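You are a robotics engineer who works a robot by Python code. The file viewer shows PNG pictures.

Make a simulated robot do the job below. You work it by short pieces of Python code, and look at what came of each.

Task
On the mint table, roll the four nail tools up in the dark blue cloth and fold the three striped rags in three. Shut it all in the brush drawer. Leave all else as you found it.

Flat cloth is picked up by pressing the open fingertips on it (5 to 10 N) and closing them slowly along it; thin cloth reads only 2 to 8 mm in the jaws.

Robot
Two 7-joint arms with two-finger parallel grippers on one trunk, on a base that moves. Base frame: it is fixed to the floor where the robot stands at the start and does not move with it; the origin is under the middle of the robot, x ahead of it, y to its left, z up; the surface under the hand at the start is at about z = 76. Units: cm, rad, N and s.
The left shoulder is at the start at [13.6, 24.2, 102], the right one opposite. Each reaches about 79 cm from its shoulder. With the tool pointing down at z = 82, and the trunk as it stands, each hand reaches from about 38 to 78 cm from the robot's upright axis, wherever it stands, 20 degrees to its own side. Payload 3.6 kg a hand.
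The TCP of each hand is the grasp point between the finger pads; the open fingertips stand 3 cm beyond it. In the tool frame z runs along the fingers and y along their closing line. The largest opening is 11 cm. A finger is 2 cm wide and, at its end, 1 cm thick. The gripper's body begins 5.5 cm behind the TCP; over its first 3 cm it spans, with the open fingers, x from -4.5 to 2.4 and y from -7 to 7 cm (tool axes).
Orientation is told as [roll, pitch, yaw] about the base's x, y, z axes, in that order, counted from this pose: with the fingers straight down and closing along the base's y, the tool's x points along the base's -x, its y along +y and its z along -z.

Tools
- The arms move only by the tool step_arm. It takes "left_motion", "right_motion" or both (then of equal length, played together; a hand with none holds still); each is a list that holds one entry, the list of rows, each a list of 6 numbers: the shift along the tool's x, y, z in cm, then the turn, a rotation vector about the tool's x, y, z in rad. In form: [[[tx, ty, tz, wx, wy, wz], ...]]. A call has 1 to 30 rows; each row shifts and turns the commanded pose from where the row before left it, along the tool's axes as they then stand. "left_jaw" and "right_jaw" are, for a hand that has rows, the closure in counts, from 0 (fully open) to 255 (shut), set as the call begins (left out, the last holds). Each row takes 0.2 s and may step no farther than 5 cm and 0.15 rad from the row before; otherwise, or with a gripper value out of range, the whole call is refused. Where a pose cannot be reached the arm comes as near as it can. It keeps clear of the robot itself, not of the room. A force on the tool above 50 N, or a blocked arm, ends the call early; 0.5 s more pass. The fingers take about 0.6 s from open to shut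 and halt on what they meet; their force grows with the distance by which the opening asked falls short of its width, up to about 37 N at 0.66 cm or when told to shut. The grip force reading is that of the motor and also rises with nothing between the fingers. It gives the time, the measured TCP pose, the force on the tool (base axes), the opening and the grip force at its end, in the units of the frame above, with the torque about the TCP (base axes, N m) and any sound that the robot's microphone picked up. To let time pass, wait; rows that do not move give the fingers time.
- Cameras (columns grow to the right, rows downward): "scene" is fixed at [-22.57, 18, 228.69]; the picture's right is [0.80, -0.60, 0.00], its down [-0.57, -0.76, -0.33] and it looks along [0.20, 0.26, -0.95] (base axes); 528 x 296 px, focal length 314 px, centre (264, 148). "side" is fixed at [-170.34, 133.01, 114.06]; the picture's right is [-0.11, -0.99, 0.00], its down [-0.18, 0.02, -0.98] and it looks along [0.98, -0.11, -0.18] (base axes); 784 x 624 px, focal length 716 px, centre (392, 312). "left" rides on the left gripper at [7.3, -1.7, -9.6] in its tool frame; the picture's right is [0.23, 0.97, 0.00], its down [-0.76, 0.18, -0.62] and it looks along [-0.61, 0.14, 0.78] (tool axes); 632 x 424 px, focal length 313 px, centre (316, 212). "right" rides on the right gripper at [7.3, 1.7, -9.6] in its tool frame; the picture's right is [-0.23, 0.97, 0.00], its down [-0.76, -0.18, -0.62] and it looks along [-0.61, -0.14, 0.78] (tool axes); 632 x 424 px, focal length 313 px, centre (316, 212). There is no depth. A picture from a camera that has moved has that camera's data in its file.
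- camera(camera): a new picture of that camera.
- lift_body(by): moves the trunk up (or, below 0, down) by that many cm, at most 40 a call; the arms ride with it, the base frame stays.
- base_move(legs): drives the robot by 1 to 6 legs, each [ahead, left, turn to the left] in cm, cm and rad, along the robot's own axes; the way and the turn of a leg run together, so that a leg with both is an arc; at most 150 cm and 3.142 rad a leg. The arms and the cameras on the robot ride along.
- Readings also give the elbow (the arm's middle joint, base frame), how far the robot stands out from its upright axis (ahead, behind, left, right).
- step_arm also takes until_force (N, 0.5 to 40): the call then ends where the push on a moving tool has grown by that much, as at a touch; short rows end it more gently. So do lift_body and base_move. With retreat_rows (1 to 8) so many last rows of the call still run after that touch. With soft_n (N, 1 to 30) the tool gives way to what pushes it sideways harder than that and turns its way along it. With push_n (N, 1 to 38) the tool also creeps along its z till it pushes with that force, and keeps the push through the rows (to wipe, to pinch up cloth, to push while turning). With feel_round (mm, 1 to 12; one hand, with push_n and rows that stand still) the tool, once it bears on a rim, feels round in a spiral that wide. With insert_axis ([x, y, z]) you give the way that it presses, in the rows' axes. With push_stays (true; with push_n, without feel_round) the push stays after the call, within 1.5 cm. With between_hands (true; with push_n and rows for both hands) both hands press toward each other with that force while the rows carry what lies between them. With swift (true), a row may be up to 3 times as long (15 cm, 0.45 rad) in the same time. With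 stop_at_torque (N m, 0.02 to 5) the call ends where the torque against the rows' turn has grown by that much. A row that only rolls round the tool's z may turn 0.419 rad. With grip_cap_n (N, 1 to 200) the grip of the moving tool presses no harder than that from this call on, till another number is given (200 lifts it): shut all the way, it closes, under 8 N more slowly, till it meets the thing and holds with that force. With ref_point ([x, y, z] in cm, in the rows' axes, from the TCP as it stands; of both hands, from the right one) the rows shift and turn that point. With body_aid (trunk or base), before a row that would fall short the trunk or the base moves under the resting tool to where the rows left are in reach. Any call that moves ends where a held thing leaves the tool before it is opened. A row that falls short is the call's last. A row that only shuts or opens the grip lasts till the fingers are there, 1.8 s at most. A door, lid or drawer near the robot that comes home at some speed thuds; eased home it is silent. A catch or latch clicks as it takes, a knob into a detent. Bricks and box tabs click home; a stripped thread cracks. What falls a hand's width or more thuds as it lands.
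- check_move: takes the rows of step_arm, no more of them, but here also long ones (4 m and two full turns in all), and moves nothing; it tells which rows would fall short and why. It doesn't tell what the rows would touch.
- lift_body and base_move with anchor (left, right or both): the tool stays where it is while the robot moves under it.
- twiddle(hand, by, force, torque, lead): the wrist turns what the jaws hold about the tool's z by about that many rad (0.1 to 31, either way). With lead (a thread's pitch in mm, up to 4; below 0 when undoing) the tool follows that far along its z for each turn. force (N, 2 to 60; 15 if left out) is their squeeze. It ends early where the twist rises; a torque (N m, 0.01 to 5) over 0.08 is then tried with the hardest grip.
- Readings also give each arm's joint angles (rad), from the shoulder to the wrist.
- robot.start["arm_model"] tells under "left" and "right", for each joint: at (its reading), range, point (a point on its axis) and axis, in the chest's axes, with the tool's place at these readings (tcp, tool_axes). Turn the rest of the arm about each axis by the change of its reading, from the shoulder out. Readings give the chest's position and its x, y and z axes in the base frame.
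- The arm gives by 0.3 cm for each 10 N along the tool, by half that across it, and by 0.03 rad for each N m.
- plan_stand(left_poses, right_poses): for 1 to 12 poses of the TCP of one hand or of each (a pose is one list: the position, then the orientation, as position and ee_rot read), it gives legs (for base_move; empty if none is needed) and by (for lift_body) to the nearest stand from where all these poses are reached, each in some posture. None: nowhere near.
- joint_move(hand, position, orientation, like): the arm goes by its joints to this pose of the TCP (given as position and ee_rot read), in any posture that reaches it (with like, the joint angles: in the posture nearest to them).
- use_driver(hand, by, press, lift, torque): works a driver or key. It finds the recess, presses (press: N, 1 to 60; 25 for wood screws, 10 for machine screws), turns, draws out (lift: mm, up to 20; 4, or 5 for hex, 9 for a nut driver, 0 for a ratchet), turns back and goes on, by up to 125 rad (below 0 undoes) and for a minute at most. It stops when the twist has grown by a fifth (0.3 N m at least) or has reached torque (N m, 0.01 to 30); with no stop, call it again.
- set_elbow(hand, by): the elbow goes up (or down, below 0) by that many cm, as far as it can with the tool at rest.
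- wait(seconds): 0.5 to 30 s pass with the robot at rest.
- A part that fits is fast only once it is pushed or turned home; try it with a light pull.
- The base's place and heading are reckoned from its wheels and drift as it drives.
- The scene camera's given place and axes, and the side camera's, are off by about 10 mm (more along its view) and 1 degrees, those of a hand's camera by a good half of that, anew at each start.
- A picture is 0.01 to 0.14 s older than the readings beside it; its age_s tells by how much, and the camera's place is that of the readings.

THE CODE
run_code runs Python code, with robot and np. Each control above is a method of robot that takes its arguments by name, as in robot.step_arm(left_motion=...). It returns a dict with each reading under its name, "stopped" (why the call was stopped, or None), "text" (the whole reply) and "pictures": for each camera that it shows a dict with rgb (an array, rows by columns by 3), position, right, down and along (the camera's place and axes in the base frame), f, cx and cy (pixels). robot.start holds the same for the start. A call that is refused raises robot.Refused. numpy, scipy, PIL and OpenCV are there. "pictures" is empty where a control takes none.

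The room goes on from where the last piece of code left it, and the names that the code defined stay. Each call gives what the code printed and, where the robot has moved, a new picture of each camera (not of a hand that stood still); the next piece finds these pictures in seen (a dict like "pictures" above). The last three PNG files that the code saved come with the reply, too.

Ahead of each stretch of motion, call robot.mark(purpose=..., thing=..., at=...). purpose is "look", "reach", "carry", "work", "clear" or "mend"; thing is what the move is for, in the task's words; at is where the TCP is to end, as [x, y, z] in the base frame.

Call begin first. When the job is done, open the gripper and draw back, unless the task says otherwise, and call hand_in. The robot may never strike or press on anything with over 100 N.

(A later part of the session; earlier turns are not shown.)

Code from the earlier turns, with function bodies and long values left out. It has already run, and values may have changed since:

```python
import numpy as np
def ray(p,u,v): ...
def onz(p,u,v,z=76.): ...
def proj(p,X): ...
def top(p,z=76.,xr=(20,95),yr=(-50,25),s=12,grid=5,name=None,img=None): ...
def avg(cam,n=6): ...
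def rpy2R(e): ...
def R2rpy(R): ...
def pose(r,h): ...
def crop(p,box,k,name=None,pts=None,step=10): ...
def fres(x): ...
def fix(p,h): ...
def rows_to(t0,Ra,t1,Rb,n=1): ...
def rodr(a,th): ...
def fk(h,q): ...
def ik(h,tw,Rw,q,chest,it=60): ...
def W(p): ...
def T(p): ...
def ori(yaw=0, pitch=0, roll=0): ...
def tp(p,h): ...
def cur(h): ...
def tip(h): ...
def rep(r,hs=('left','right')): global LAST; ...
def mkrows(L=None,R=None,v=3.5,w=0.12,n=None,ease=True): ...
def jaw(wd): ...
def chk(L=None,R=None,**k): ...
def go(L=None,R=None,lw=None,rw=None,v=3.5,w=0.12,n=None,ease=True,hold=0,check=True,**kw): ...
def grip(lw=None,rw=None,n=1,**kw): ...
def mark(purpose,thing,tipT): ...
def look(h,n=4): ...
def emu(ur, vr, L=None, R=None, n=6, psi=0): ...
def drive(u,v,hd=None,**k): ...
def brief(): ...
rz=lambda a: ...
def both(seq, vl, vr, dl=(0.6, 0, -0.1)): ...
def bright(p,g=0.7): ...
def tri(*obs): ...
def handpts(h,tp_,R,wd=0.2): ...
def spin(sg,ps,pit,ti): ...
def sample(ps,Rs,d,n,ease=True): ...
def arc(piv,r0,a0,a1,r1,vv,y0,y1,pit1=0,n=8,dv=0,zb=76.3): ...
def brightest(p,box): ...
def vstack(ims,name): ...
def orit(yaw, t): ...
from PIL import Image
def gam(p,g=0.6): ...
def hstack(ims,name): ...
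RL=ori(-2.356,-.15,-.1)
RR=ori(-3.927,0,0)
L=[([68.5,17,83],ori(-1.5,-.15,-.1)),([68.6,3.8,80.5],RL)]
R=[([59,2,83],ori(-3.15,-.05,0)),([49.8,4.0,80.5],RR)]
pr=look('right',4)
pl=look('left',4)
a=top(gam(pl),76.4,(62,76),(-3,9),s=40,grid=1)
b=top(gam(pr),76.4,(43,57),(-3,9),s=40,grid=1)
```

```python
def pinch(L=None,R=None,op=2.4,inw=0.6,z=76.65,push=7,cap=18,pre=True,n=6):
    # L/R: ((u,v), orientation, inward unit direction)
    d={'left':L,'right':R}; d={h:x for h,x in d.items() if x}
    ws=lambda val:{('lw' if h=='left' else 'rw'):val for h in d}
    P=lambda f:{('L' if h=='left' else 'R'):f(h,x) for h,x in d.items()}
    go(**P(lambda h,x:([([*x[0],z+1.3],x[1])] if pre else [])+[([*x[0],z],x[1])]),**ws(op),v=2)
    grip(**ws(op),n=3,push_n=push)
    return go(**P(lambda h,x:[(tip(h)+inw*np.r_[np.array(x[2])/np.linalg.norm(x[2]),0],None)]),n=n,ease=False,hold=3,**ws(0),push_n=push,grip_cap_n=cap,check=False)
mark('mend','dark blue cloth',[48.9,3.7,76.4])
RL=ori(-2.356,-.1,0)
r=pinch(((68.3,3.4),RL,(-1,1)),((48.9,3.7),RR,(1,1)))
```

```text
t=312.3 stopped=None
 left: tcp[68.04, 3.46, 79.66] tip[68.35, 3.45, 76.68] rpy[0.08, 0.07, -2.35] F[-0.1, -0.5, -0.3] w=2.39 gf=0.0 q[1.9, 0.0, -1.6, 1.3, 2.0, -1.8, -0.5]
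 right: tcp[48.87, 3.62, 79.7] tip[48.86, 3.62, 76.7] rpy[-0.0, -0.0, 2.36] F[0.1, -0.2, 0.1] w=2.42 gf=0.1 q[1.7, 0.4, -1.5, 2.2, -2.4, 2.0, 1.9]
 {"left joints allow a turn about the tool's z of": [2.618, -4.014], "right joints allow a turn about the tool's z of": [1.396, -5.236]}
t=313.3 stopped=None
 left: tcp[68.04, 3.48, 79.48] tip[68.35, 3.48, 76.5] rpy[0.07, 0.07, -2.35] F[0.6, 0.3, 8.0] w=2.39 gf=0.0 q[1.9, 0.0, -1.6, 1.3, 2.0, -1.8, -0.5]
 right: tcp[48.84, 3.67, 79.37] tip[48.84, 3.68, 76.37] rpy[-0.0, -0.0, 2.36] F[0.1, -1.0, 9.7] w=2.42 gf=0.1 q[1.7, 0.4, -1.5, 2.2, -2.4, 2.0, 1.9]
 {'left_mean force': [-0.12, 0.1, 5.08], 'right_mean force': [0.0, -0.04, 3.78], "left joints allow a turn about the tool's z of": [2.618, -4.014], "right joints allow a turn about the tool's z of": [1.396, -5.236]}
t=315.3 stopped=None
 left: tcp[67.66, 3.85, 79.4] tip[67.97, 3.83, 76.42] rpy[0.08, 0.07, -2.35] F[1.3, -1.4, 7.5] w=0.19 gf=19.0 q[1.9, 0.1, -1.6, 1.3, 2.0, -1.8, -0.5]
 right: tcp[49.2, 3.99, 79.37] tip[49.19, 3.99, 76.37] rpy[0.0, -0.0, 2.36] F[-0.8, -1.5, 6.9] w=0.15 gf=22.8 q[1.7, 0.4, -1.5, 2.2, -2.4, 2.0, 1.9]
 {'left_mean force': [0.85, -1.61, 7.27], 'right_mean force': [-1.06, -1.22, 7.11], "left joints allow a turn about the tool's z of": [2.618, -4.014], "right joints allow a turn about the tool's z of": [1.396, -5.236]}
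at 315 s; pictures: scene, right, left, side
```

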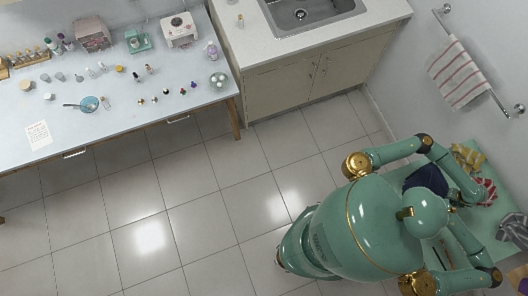

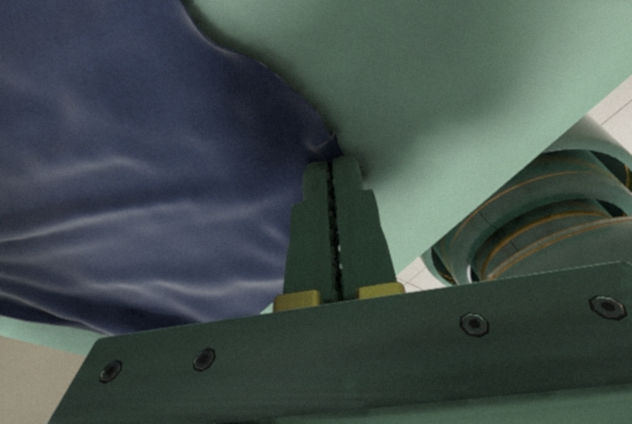

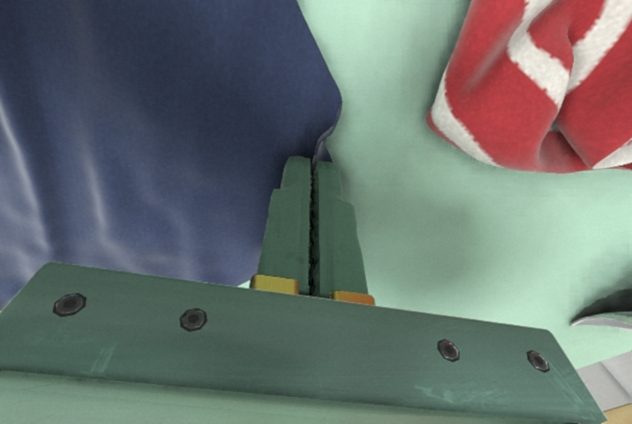

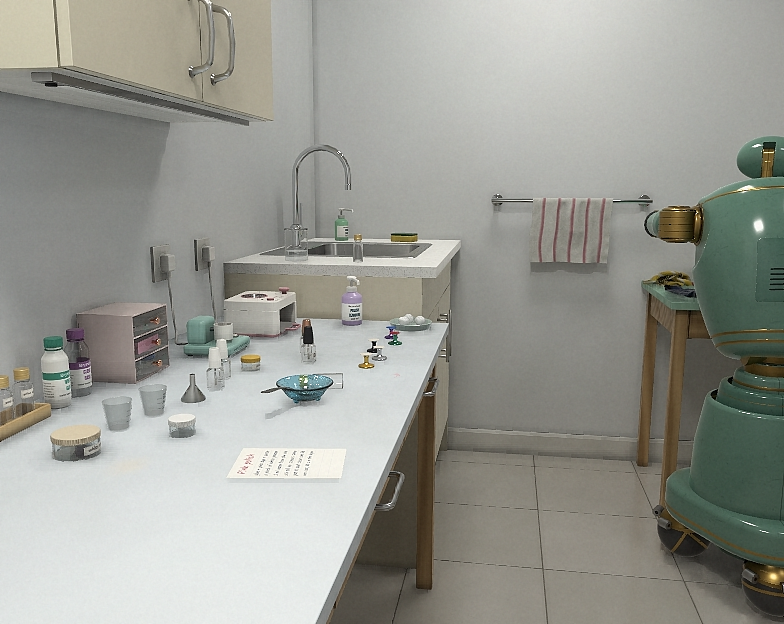

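```python
mark('mend','dark blue cloth',[47,2.9,102])
L=[];R=[]
for c,a,d,ro in [((58.3,5.5,81),0.08,9.6,.05),((56.5,10,89),0.5,9.9,.25),((51.5,13,97.5),1.1,10.0,.5),((47,13,102),np.pi/2,10.1,.6)]:
    e=np.array([np.cos(a),np.sin(a),0])*d
    L.append((np.array(c)+e,ori(-2.356+a,0,-ro))); R.append((np.array(c)-e,ori(-3.927+a,0,ro)))
print(chk(L,R,v=2.6))
r=go(L,R,v=2.6)
robot.wait(seconds=0.5) if False else None
pr=look('right',2); pl=look('left',2)
vstack([Image.fromarray(gam(pr)['rgb']),Image.fromarray(gam(pl)['rgb'])],'a.png')
```

```text
18 rows: every row is in reach
t=319.4 stopped=None
 left: tcp[47.05, 24.7, 104.24] tip[47.04, 23.01, 101.76] rpy[-0.45, -0.41, -0.69] F[1.3, -1.5, -0.4] w=0.19 gf=18.9 q[2.5, 1.2, -1.5, 2.3, 2.8, -1.6, 0.9]
 right: tcp[47.22, 1.32, 104.27] tip[47.21, 3.02, 101.8] rpy[-0.46, 0.41, -2.45] F[0.4, 2.4, 0.8] w=0.15 gf=23.4 q[1.9, 0.6, -0.9, 2.3, -1.7, 1.8, 0.4]
 {"left joints allow a turn about the tool's z of": [4.363, -2.269], "right joints allow a turn about the tool's z of": [2.618, -3.316]}
at 321 s; pictures: scene, right, left, side, a.png
```

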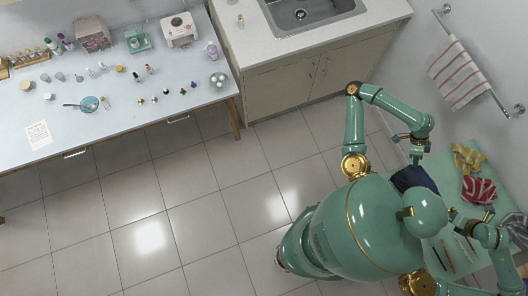

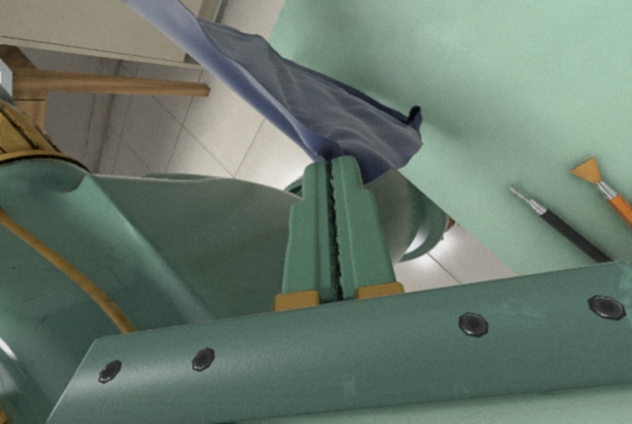

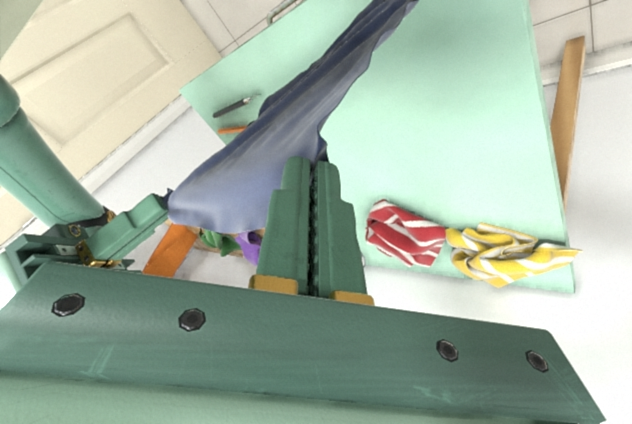

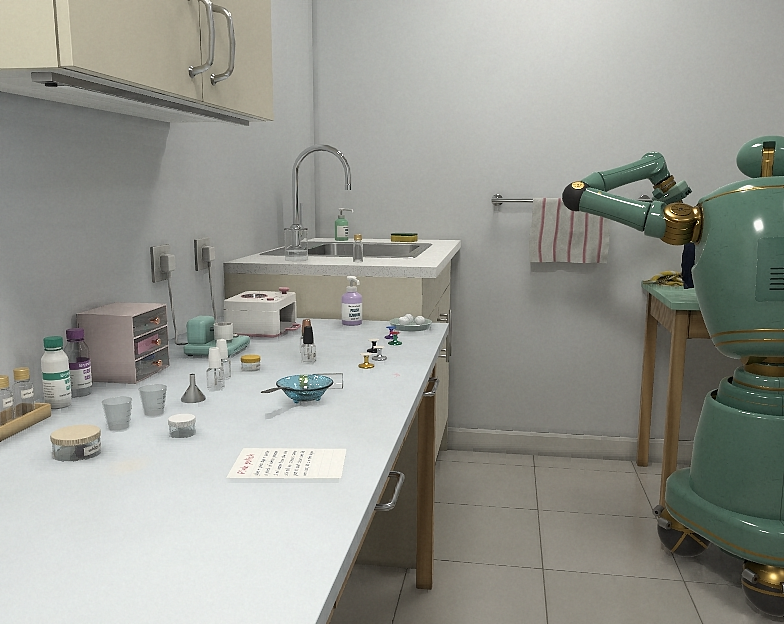

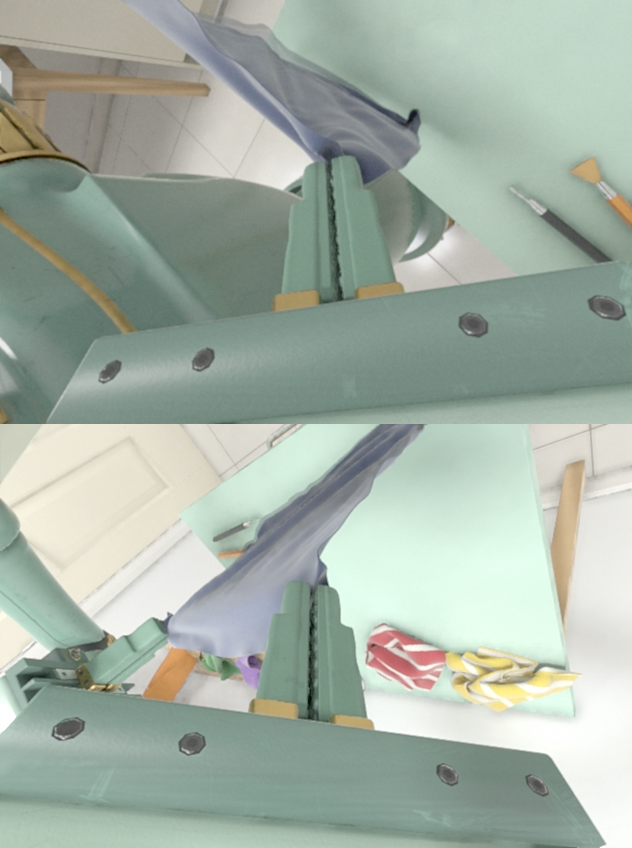

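```python
pr=look('right',2); pl=look('left',2)
a=crop(gam(pr,0.55),(280,60,460,200),4); b=crop(gam(pl,0.55),(230,0,430,140),4)
vstack([a,b],'a.png')
for z in (76.5,78,80): print(z,onz(pr,415,108,z).round(1),onz(pr,421,145,z).round(1))
```

```text
76.5 [48.4  6.2 76.5] [45.8  3.  76.5]
78 [48.6  6.  78. ] [46.1  2.9 78. ]
80 [48.9  5.7 80. ] [46.5  2.7 80. ]
at 321 s; pictures: a.png
```

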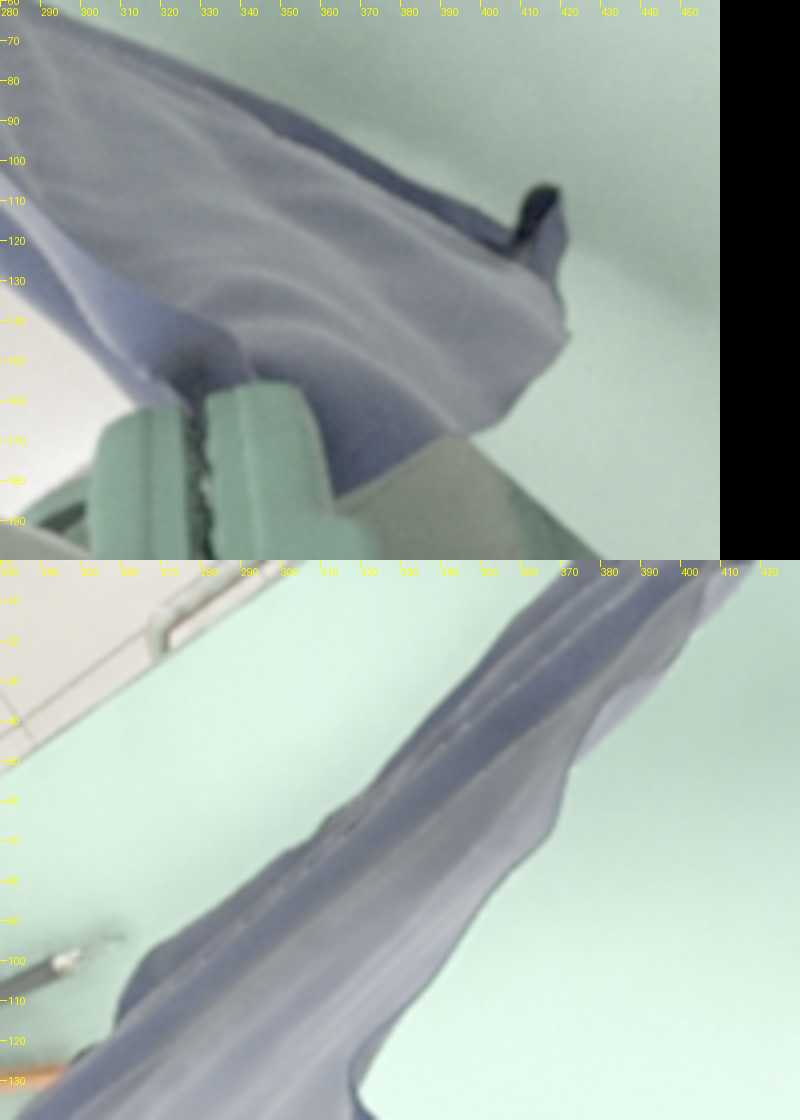

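```python
mark('mend','dark blue cloth',[47.3,3.05,77])
vl,vr=22.95,3.05
wp=[(58,102.3,-.1,.6,.4),(68.5,102,-.25,.6,.785),(68.8,100,-.25,.6,.785),(65,95.5,-.2,.5,.95),(57,87.3,-.05,.3,1.35),(50,80.6,0,.1,1.6),(47.3,77.0,0,0,1.65)]
L2=[([u,vl,z],ori(-.785-y,p,-ro)) for u,z,p,ro,y in wp]
R2=[([u,vr,z],ori(-2.356+y,p,ro)) for u,z,p,ro,y in wp]
print(chk(L2,R2,v=2.4))
r=go(L2[:2],R2[:2],v=2.0)
pr=look('right',2); pl=look('left',2)
vstack([Image.fromarray(gam(pr)['rgb']),Image.fromarray(gam(pl)['rgb'])],'a.png')
```

```text
24 rows: every row is in reach
t=324.3 stopped=None
 left: tcp[67.79, 24.58, 104.43] tip[68.53, 22.94, 102.03] rpy[0.25, -0.6, -1.57] F[0.6, -1.2, -0.2] w=0.19 gf=19.6 q[2.2, 0.9, -1.4, 1.7, 2.4, -1.6, -0.1]
 right: tcp[67.7, 1.41, 104.41] tip[68.43, 3.04, 102.0] rpy[0.25, 0.6, -1.58] F[0.7, 2.1, 0.0] w=0.15 gf=22.7 q[2.0, 0.6, -1.1, 1.7, -1.9, 1.7, -0.8]
 {"left joints allow a turn about the tool's z of": [3.665, -3.665], "right joints allow a turn about the tool's z of": [4.363, -2.094]}
at 326 s; pictures: scene, right, left, side, a.png
```

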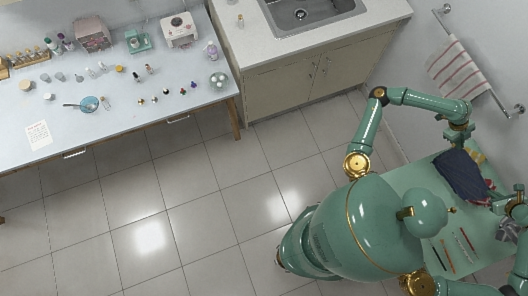

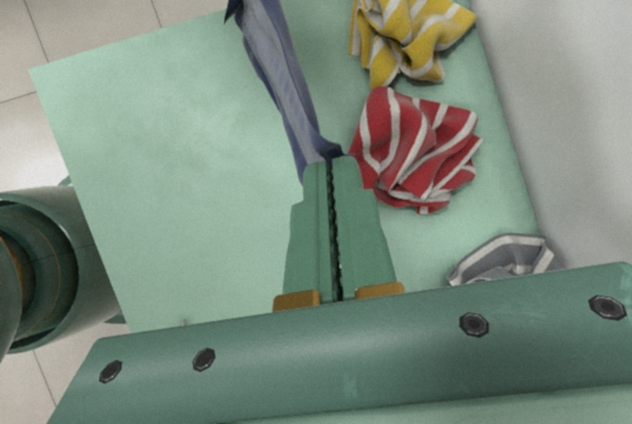

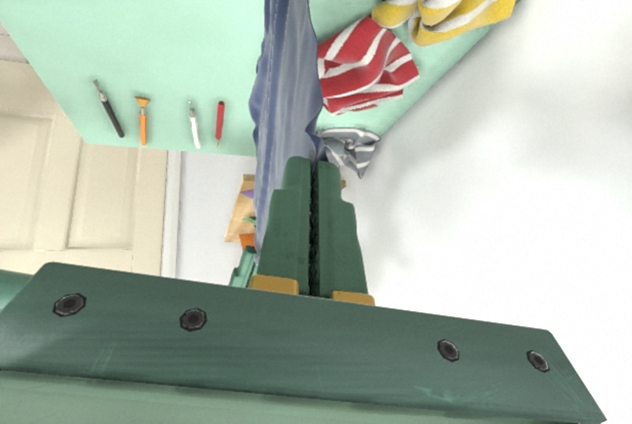

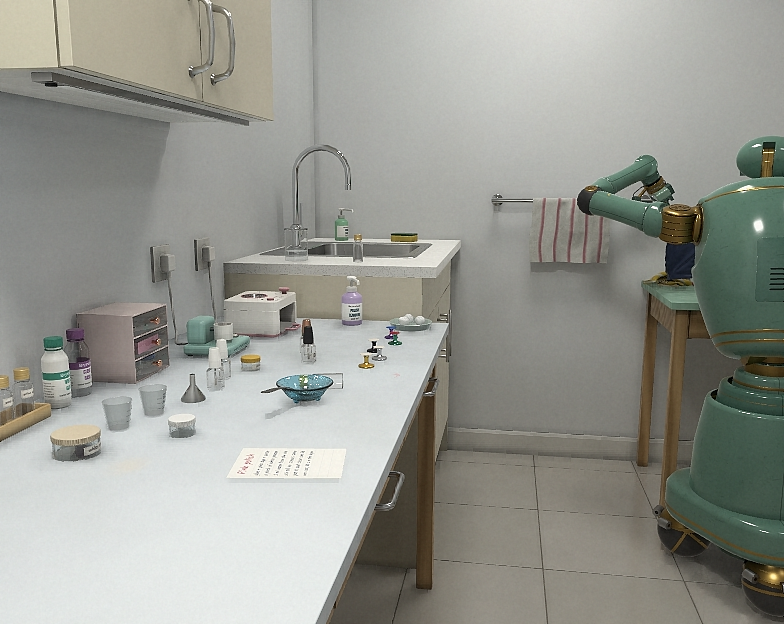

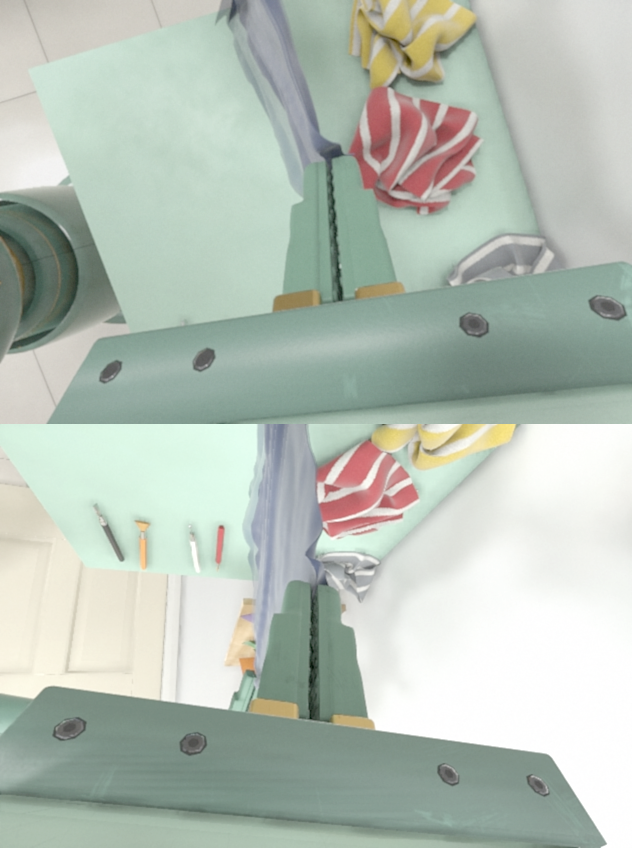

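```python
r=go(L2[2:],R2[2:],v=2.2)
pr=look('right',3); pl=look('left',3); ps=avg('scene',4)
vstack([Image.fromarray(gam(pr)['rgb']),Image.fromarray(gam(pl)['rgb'])],'a.png')
top(gam(pl),76.4,(40,76),(-6,30),s=24,grid=2,name='t.png')
crop(gam(ps),(380,120,528,296),5,'b.png')
```

```text
t=330.6 stopped=None
 left: tcp[47.2, 23.05, 79.95] tip[47.22, 23.02, 76.95] rpy[0.01, 0.0, -2.44] F[0.2, -3.7, -0.1] w=0.19 gf=19.6 q[1.9, 0.8, -1.7, 2.5, 2.0, -1.8, -0.2]
 right: tcp[47.4, 3.07, 79.89] tip[47.41, 3.07, 76.89] rpy[0.0, -0.0, -0.7] F[0.2, 3.6, 0.9] w=0.15 gf=23.0 q[1.9, 0.4, -1.7, 2.3, -2.2, 1.8, -1.1]
 {"left joints allow a turn about the tool's z of": [3.316, -3.316], "right joints allow a turn about the tool's z of": [4.538, -2.094]}
at 331 s; pictures: scene, right, left, side, a.png, t.png, b.png
```

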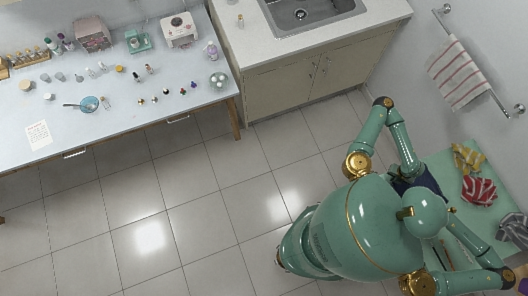

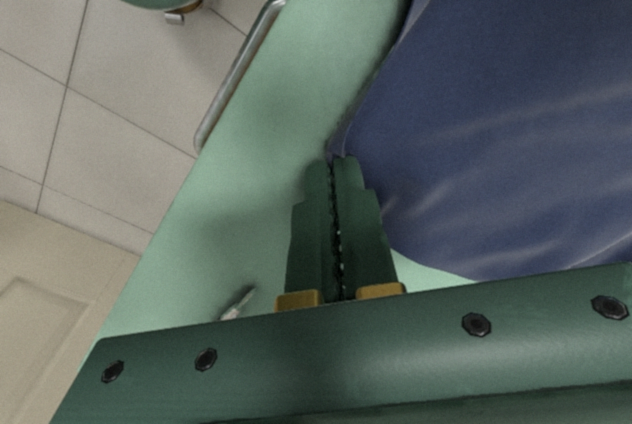

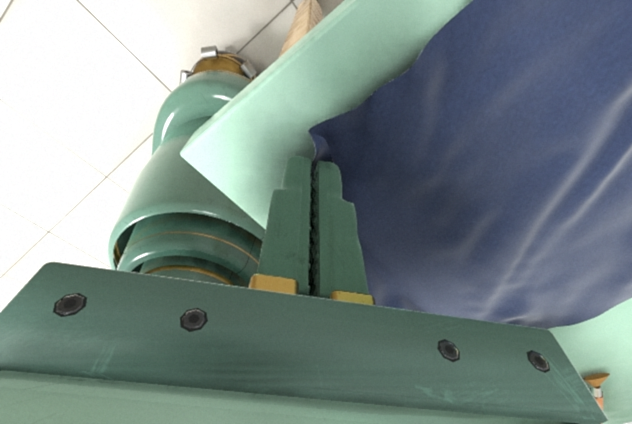

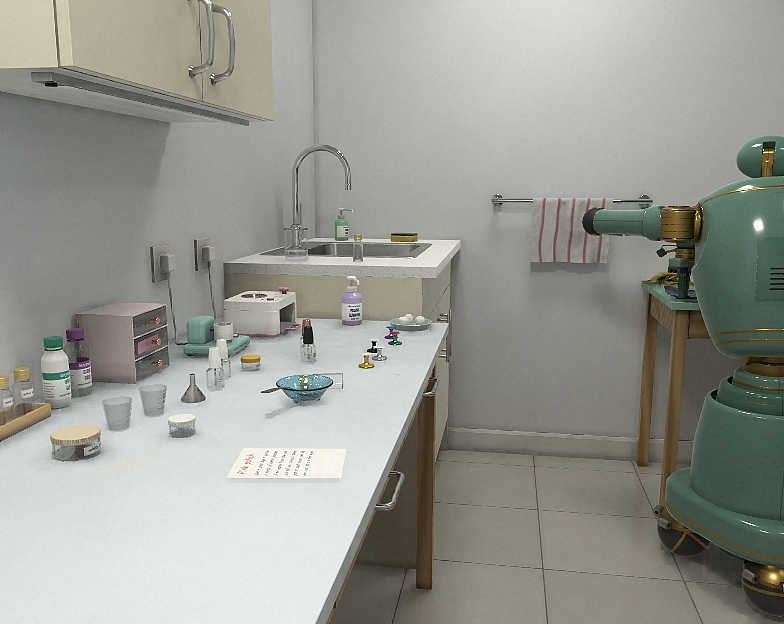

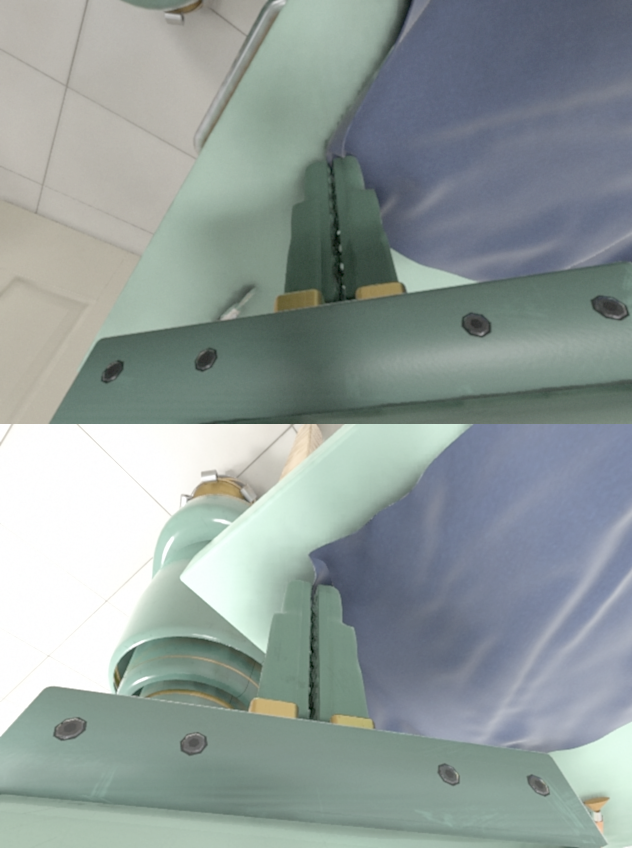

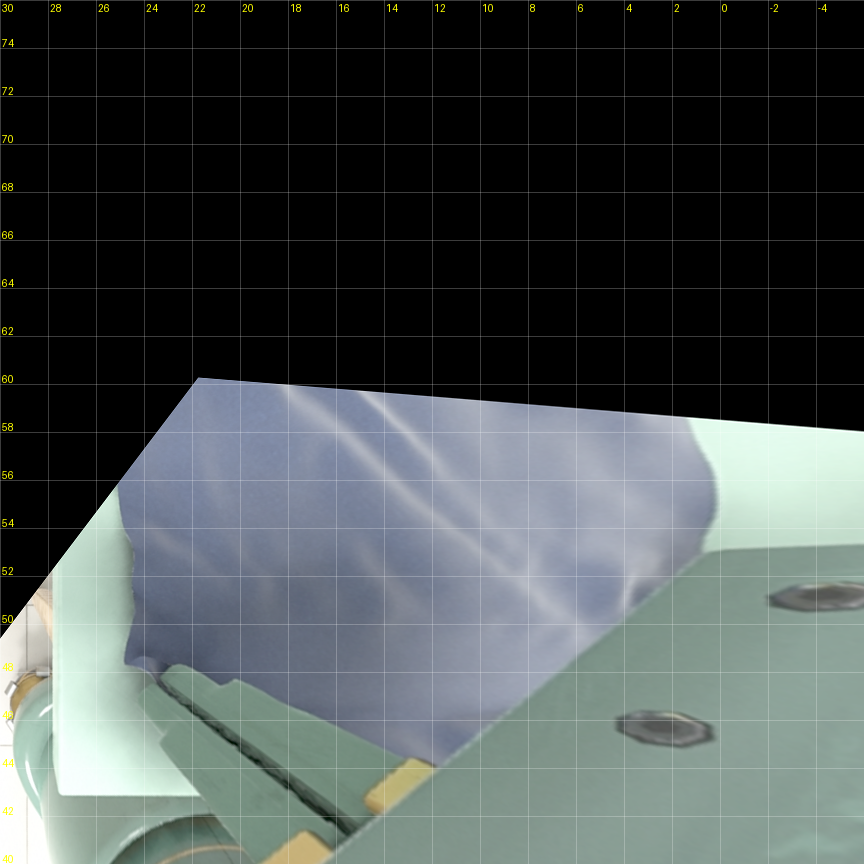

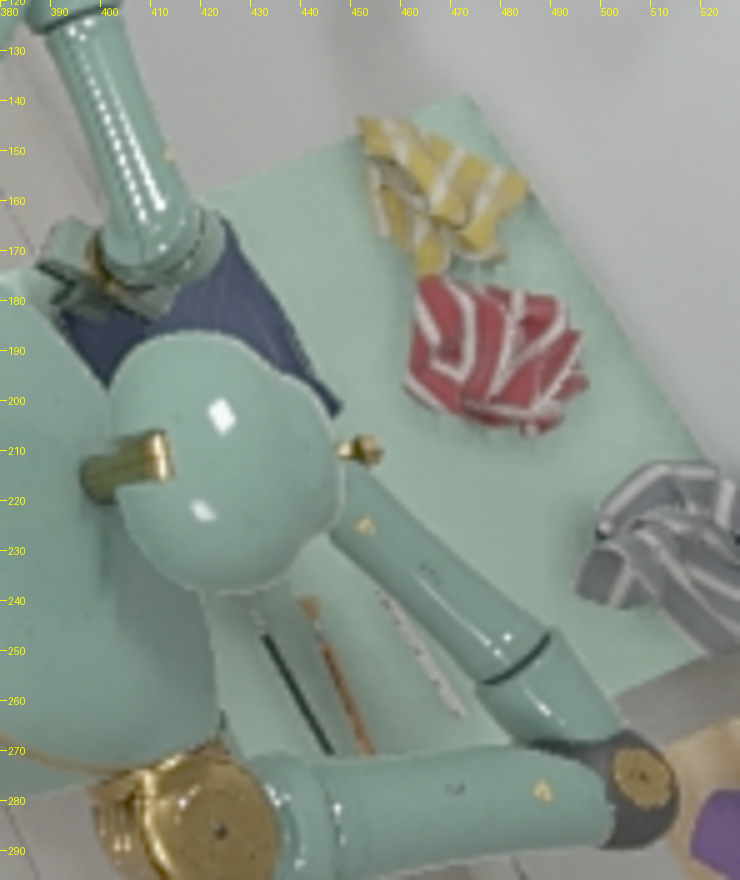

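```python
mark('clear','dark blue cloth',[47,2.6,79])
r=go([([46.8,23.3,77.0],None)],[([47.0,2.8,77.0],None)],lw=2.4,rw=2.4,n=2,ease=False,hold=1)
mark('reach','black nail tool',[49.0,-14.8,81])
Rt=ori(-np.pi/2)
L=[([47,23.6,81],ori(-2.4,0,0)),([54,25,88],ori(-1.9,0,-.2)),([62,26,92],ori(-np.pi/2,0,-.4))]
R=[([47,2.3,81],ori(-.75,0,0)),([48,-7,83],ori(-1.2,0,0)),([49.0,-14.8,81],Rt)]
r=go(L,R,lw=3,rw=2.6,w=0.14)
pr=look('right',3); pl=look('left',4)
top(gam(pl),76.4,(40,76),(-6,30),s=24,grid=2,name='t.png')
top(gam(pr),76.9,(42,70),(-27,0),s=24,grid=2,name='t2.png')
```

```text
t=331.7 stopped=None
 left: tcp[46.85, 23.39, 80.01] tip[46.85, 23.39, 77.01] rpy[0.0, 0.0, -2.44] F[0.5, -0.2, -0.1] w=2.39 gf=0.1 q[1.9, 0.8, -1.7, 2.5, 2.0, -1.8, -0.2]
 right: tcp[47.03, 2.72, 79.96] tip[47.04, 2.72, 76.96] rpy[0.0, -0.0, -0.7] F[0.1, -0.1, 0.2] w=2.45 gf=0.0 q[1.9, 0.4, -1.7, 2.3, -2.2, 1.8, -1.1]
 {"left joints allow a turn about the tool's z of": [3.316, -3.316], "right joints allow a turn about the tool's z of": [4.538, -2.094]}
t=334.0 stopped=None
 left: tcp[62.0, 27.08, 94.73] tip[61.99, 25.92, 91.96] rpy[-0.0, -0.4, -1.57] F[0.6, -0.2, 0.4] w=2.98 gf=0.0 q[2.1, 1.0, -1.5, 1.9, 2.5, -1.7, -0.1]
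 right: tcp[48.92, -14.89, 84.05] tip[48.92, -14.87, 81.05] rpy[0.0, 0.01, -1.57] F[0.1, -0.2, 0.2] w=2.45 gf=0.0 q[1.9, 1.1, -1.6, 2.5, -2.2, 1.9, -0.8]
 {"left joints allow a turn about the tool's z of": [3.665, -3.665], "right joints allow a turn about the tool's z of": [4.363, -2.269]}
at 334 s; pictures: scene, right, left, side, t.png, t2.png
```

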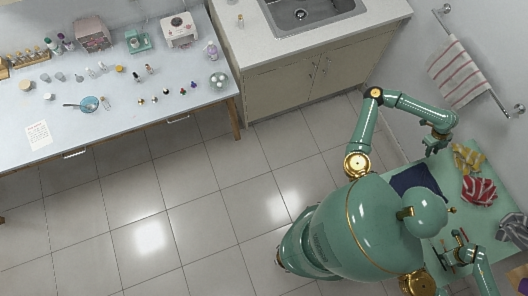

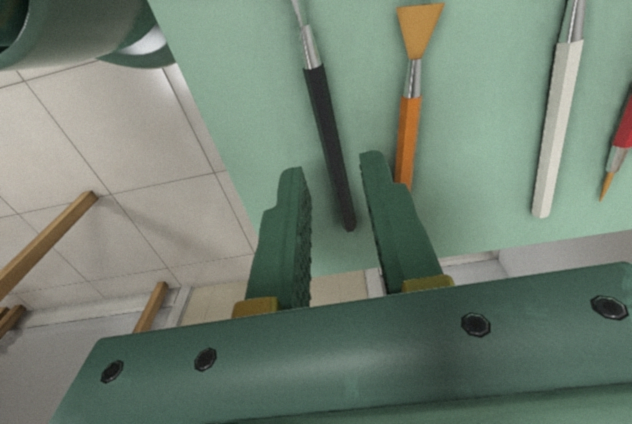

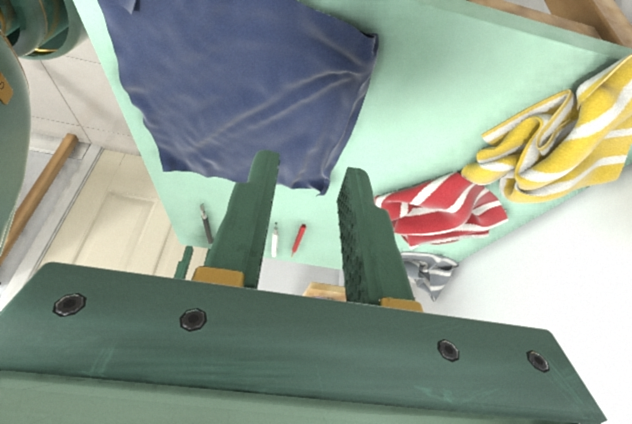

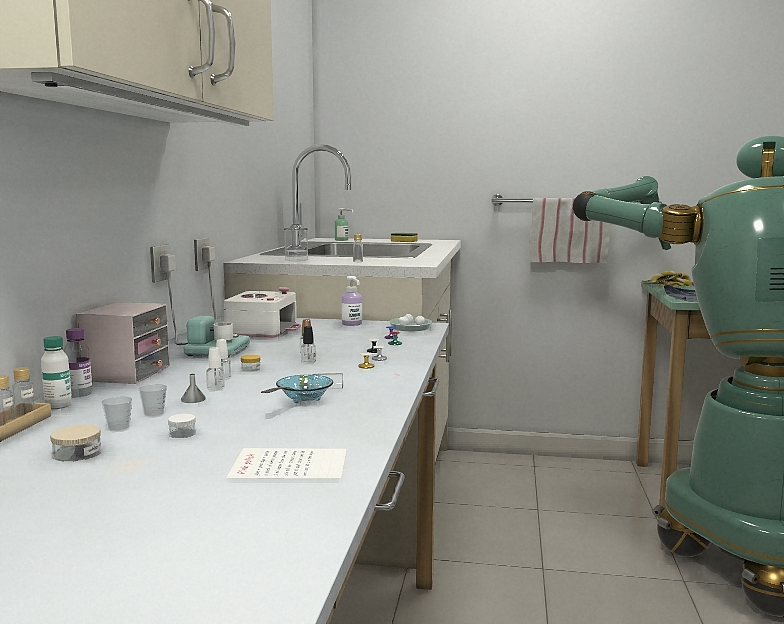

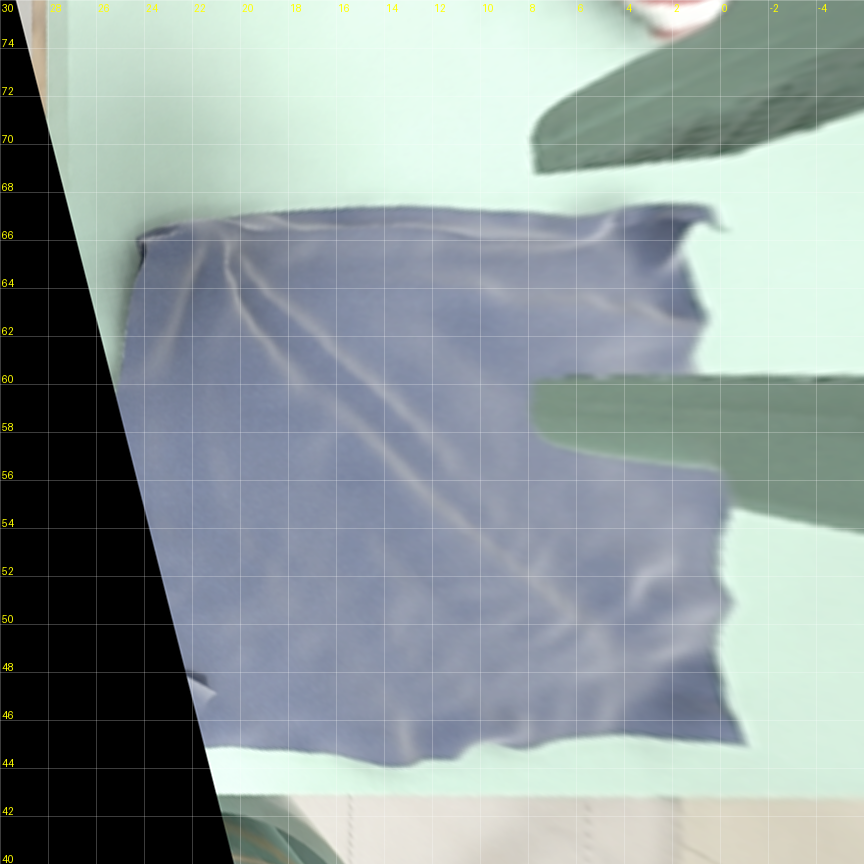

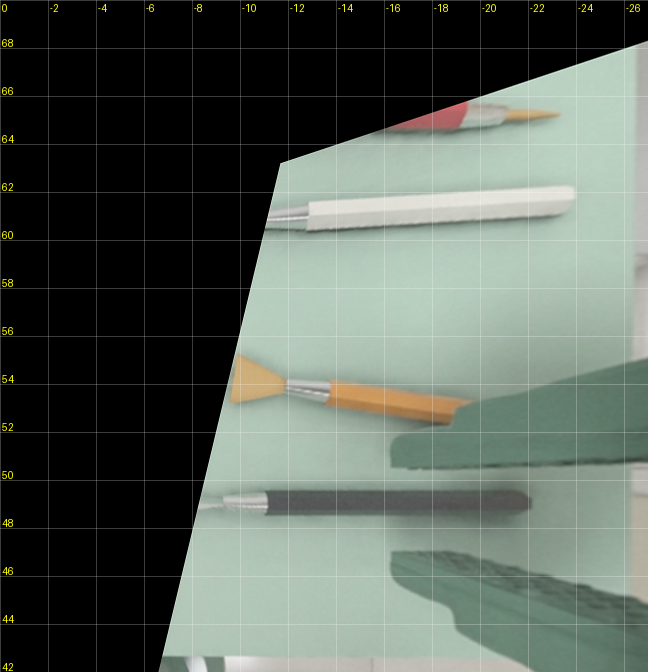

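```python
pl=look('left',8)
crop(gam(pl,0.55),(290,10,400,205),5,'a.png')
crop(gam(pl,0.55),(90,0,170,60),8,'b.png')
ps=avg('scene',8); crop(gam(ps,0.5),(385,155,455,215),12,'c.png')
```

```text
at 334 s; pictures: a.png, b.png, c.png
```

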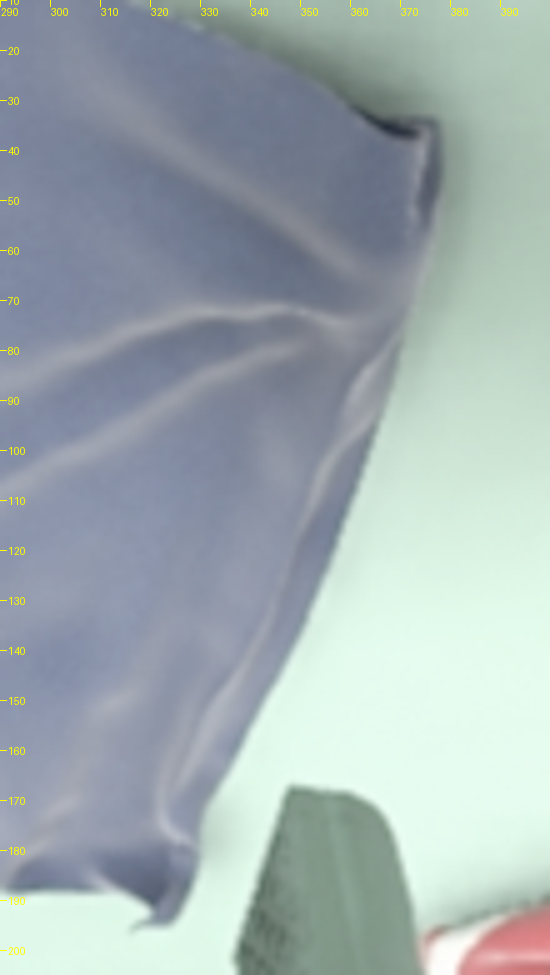

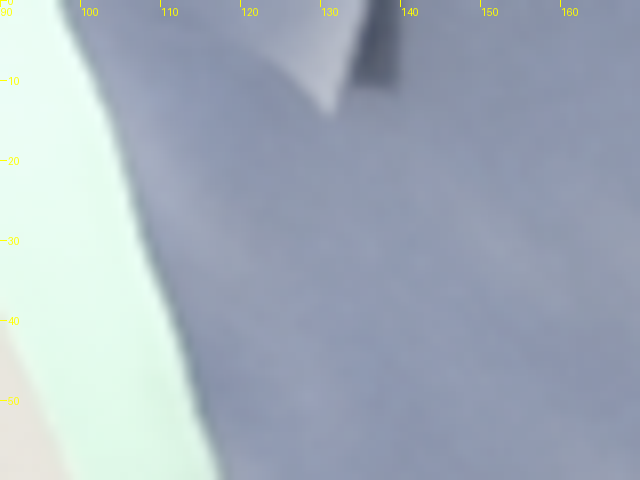

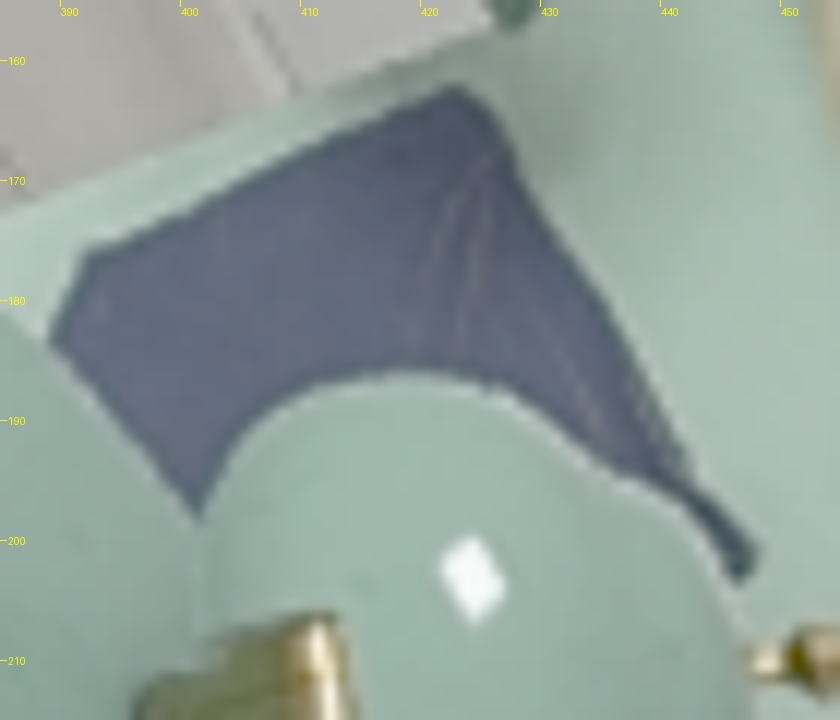

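```python
mark('reach','black nail tool',[49.05,-15,76.35])
r=go(R=[([49.05,-15,76.35],Rt)],rw=2.4,v=2)
r=grip(rw=0,grip_cap_n=13)
mark('carry','black nail tool',[60.6,12.2,76.75])
r=go(R=[([50,-13,80.5],Rt),([58,5,81.5],Rt),([60.6,12.2,78.6],Rt)],v=3)
pr=look('right',3); pl=look('left',3)
top(gam(pr),76.4,(50,72),(0,28),s=30,grid=2,name='t.png')
```

```text
t=335.1 stopped=None
 right: tcp[49.12, -14.96, 79.31] tip[49.12, -14.98, 76.31] rpy[0.0, -0.01, -1.58] F[-0.1, -0.0, 0.2] w=2.45 gf=0.1 q[1.8, 1.1, -1.7, 2.4, -2.3, 1.8, -0.8]
 {"right joints allow a turn about the tool's z of": [4.189, -2.443]}
t=336.5 stopped=None
 right: tcp[49.1, -14.97, 79.32] tip[49.09, -14.98, 76.32] rpy[-0.0, -0.0, -1.58] F[-0.7, 0.5, 1.8] w=1.02 gf=13.9 q[1.8, 1.1, -1.7, 2.4, -2.3, 1.8, -0.8]
 {'left_mean force': [0.78, -0.21, 0.19], 'right_mean force': [-0.05, 0.1, 0.49], "right joints allow a turn about the tool's z of": [4.189, -2.443]}
t=339.3 stopped=None
 right: tcp[60.54, 12.23, 81.57] tip[60.54, 12.23, 78.57] rpy[0.0, 0.0, -1.57] F[-0.4, -0.1, 0.2] w=1.02 gf=13.7 q[1.9, 0.1, -1.6, 1.5, -2.2, 1.9, -0.7]
 {"right joints allow a turn about the tool's z of": [4.014, -2.443]}
at 339 s; pictures: scene, right, side, t.png
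```

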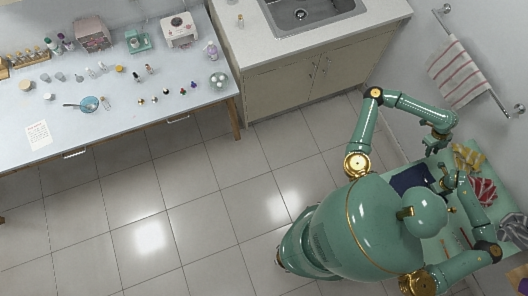

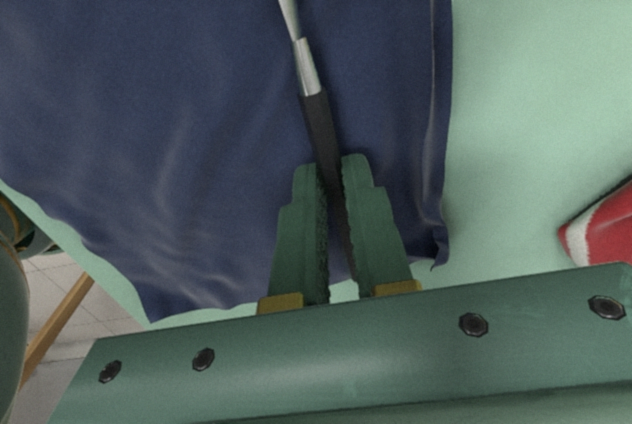

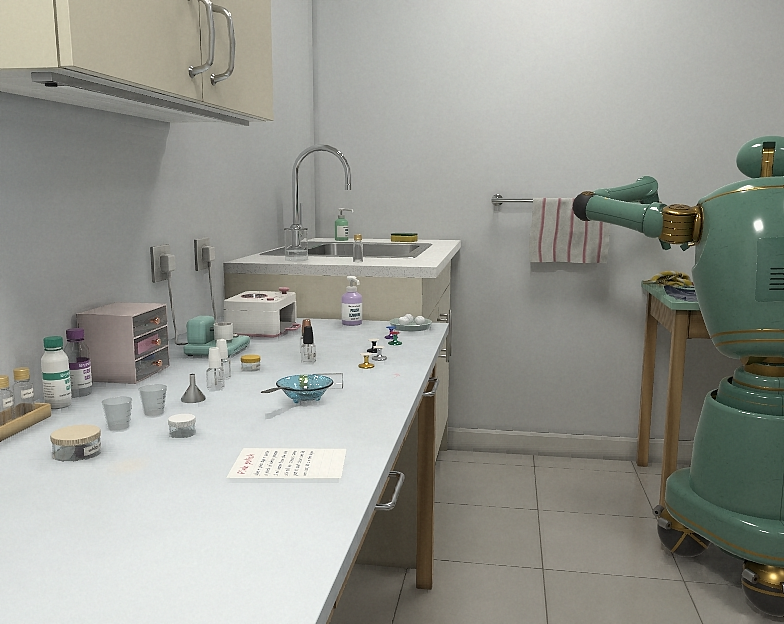

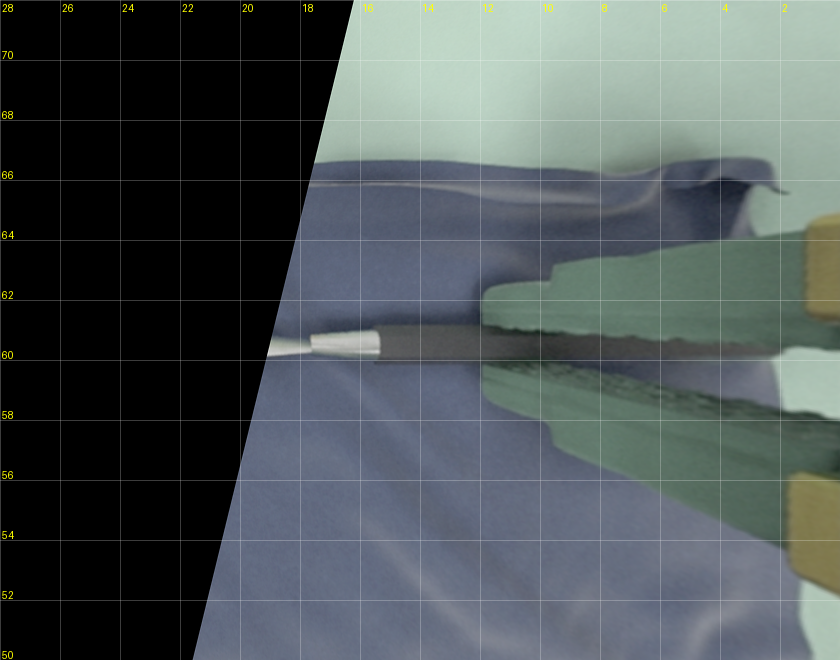

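```python
mark('carry','black nail tool',[60.3,13.0,76.7])
r=go(R=[([60.3,13.0,76.7],Rt)],v=1.2)
r=grip(rw=1.8,n=1)
mark('reach','white nail tool',[61.3,-16.8,80])
Rw=ori(-np.pi/2+0.068)
r=go(R=[([60.3,12.5,80],Rt),([61,-5,82],Rt),([61.3,-16.8,80],Rw)],rw=2.0)
pr=look('right',3); pl=look('left',3)
a=top(gam(pr),76.9,(50,70),(-27,-5),s=30,grid=1)
b=top(gam(pl),76.9,(50,70),(-2,28),s=30,grid=2)
vstack([a,b],'t.png')
```

```text
t=340.1 stopped=None
 right: tcp[60.32, 12.92, 79.72] tip[60.32, 12.92, 76.72] rpy[0.0, 0.0, -1.57] F[-0.1, -0.1, 0.0] w=1.02 gf=13.9 q[1.8, 0.1, -1.6, 1.5, -2.2, 1.8, -0.7]
 {"right joints allow a turn about the tool's z of": [4.014, -2.443]}
t=340.7 stopped=None
 right: tcp[60.29, 12.96, 79.76] tip[60.29, 12.97, 76.76] rpy[0.0, 0.0, -1.56] F[0.1, -0.2, 0.3] w=1.8 gf=0.1 q[1.8, 0.1, -1.6, 1.5, -2.2, 1.8, -0.7]
 {'left_mean force': [0.69, -0.16, 0.16], 'right_mean force': [0.13, -0.15, 0.03], "right joints allow a turn about the tool's z of": [4.014, -2.443]}
t=343.3 stopped=None
 right: tcp[61.23, -16.83, 83.05] tip[61.23, -16.84, 80.05] rpy[0.0, -0.0, -1.51] F[-0.1, 0.1, 0.1] w=1.8 gf=0.0 q[2.0, 0.9, -1.7, 2.0, -2.1, 1.8, -1.2]
 {"right joints allow a turn about the tool's z of": [4.712, -1.92]}
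at 343 s; pictures: scene, right, side, t.png
```

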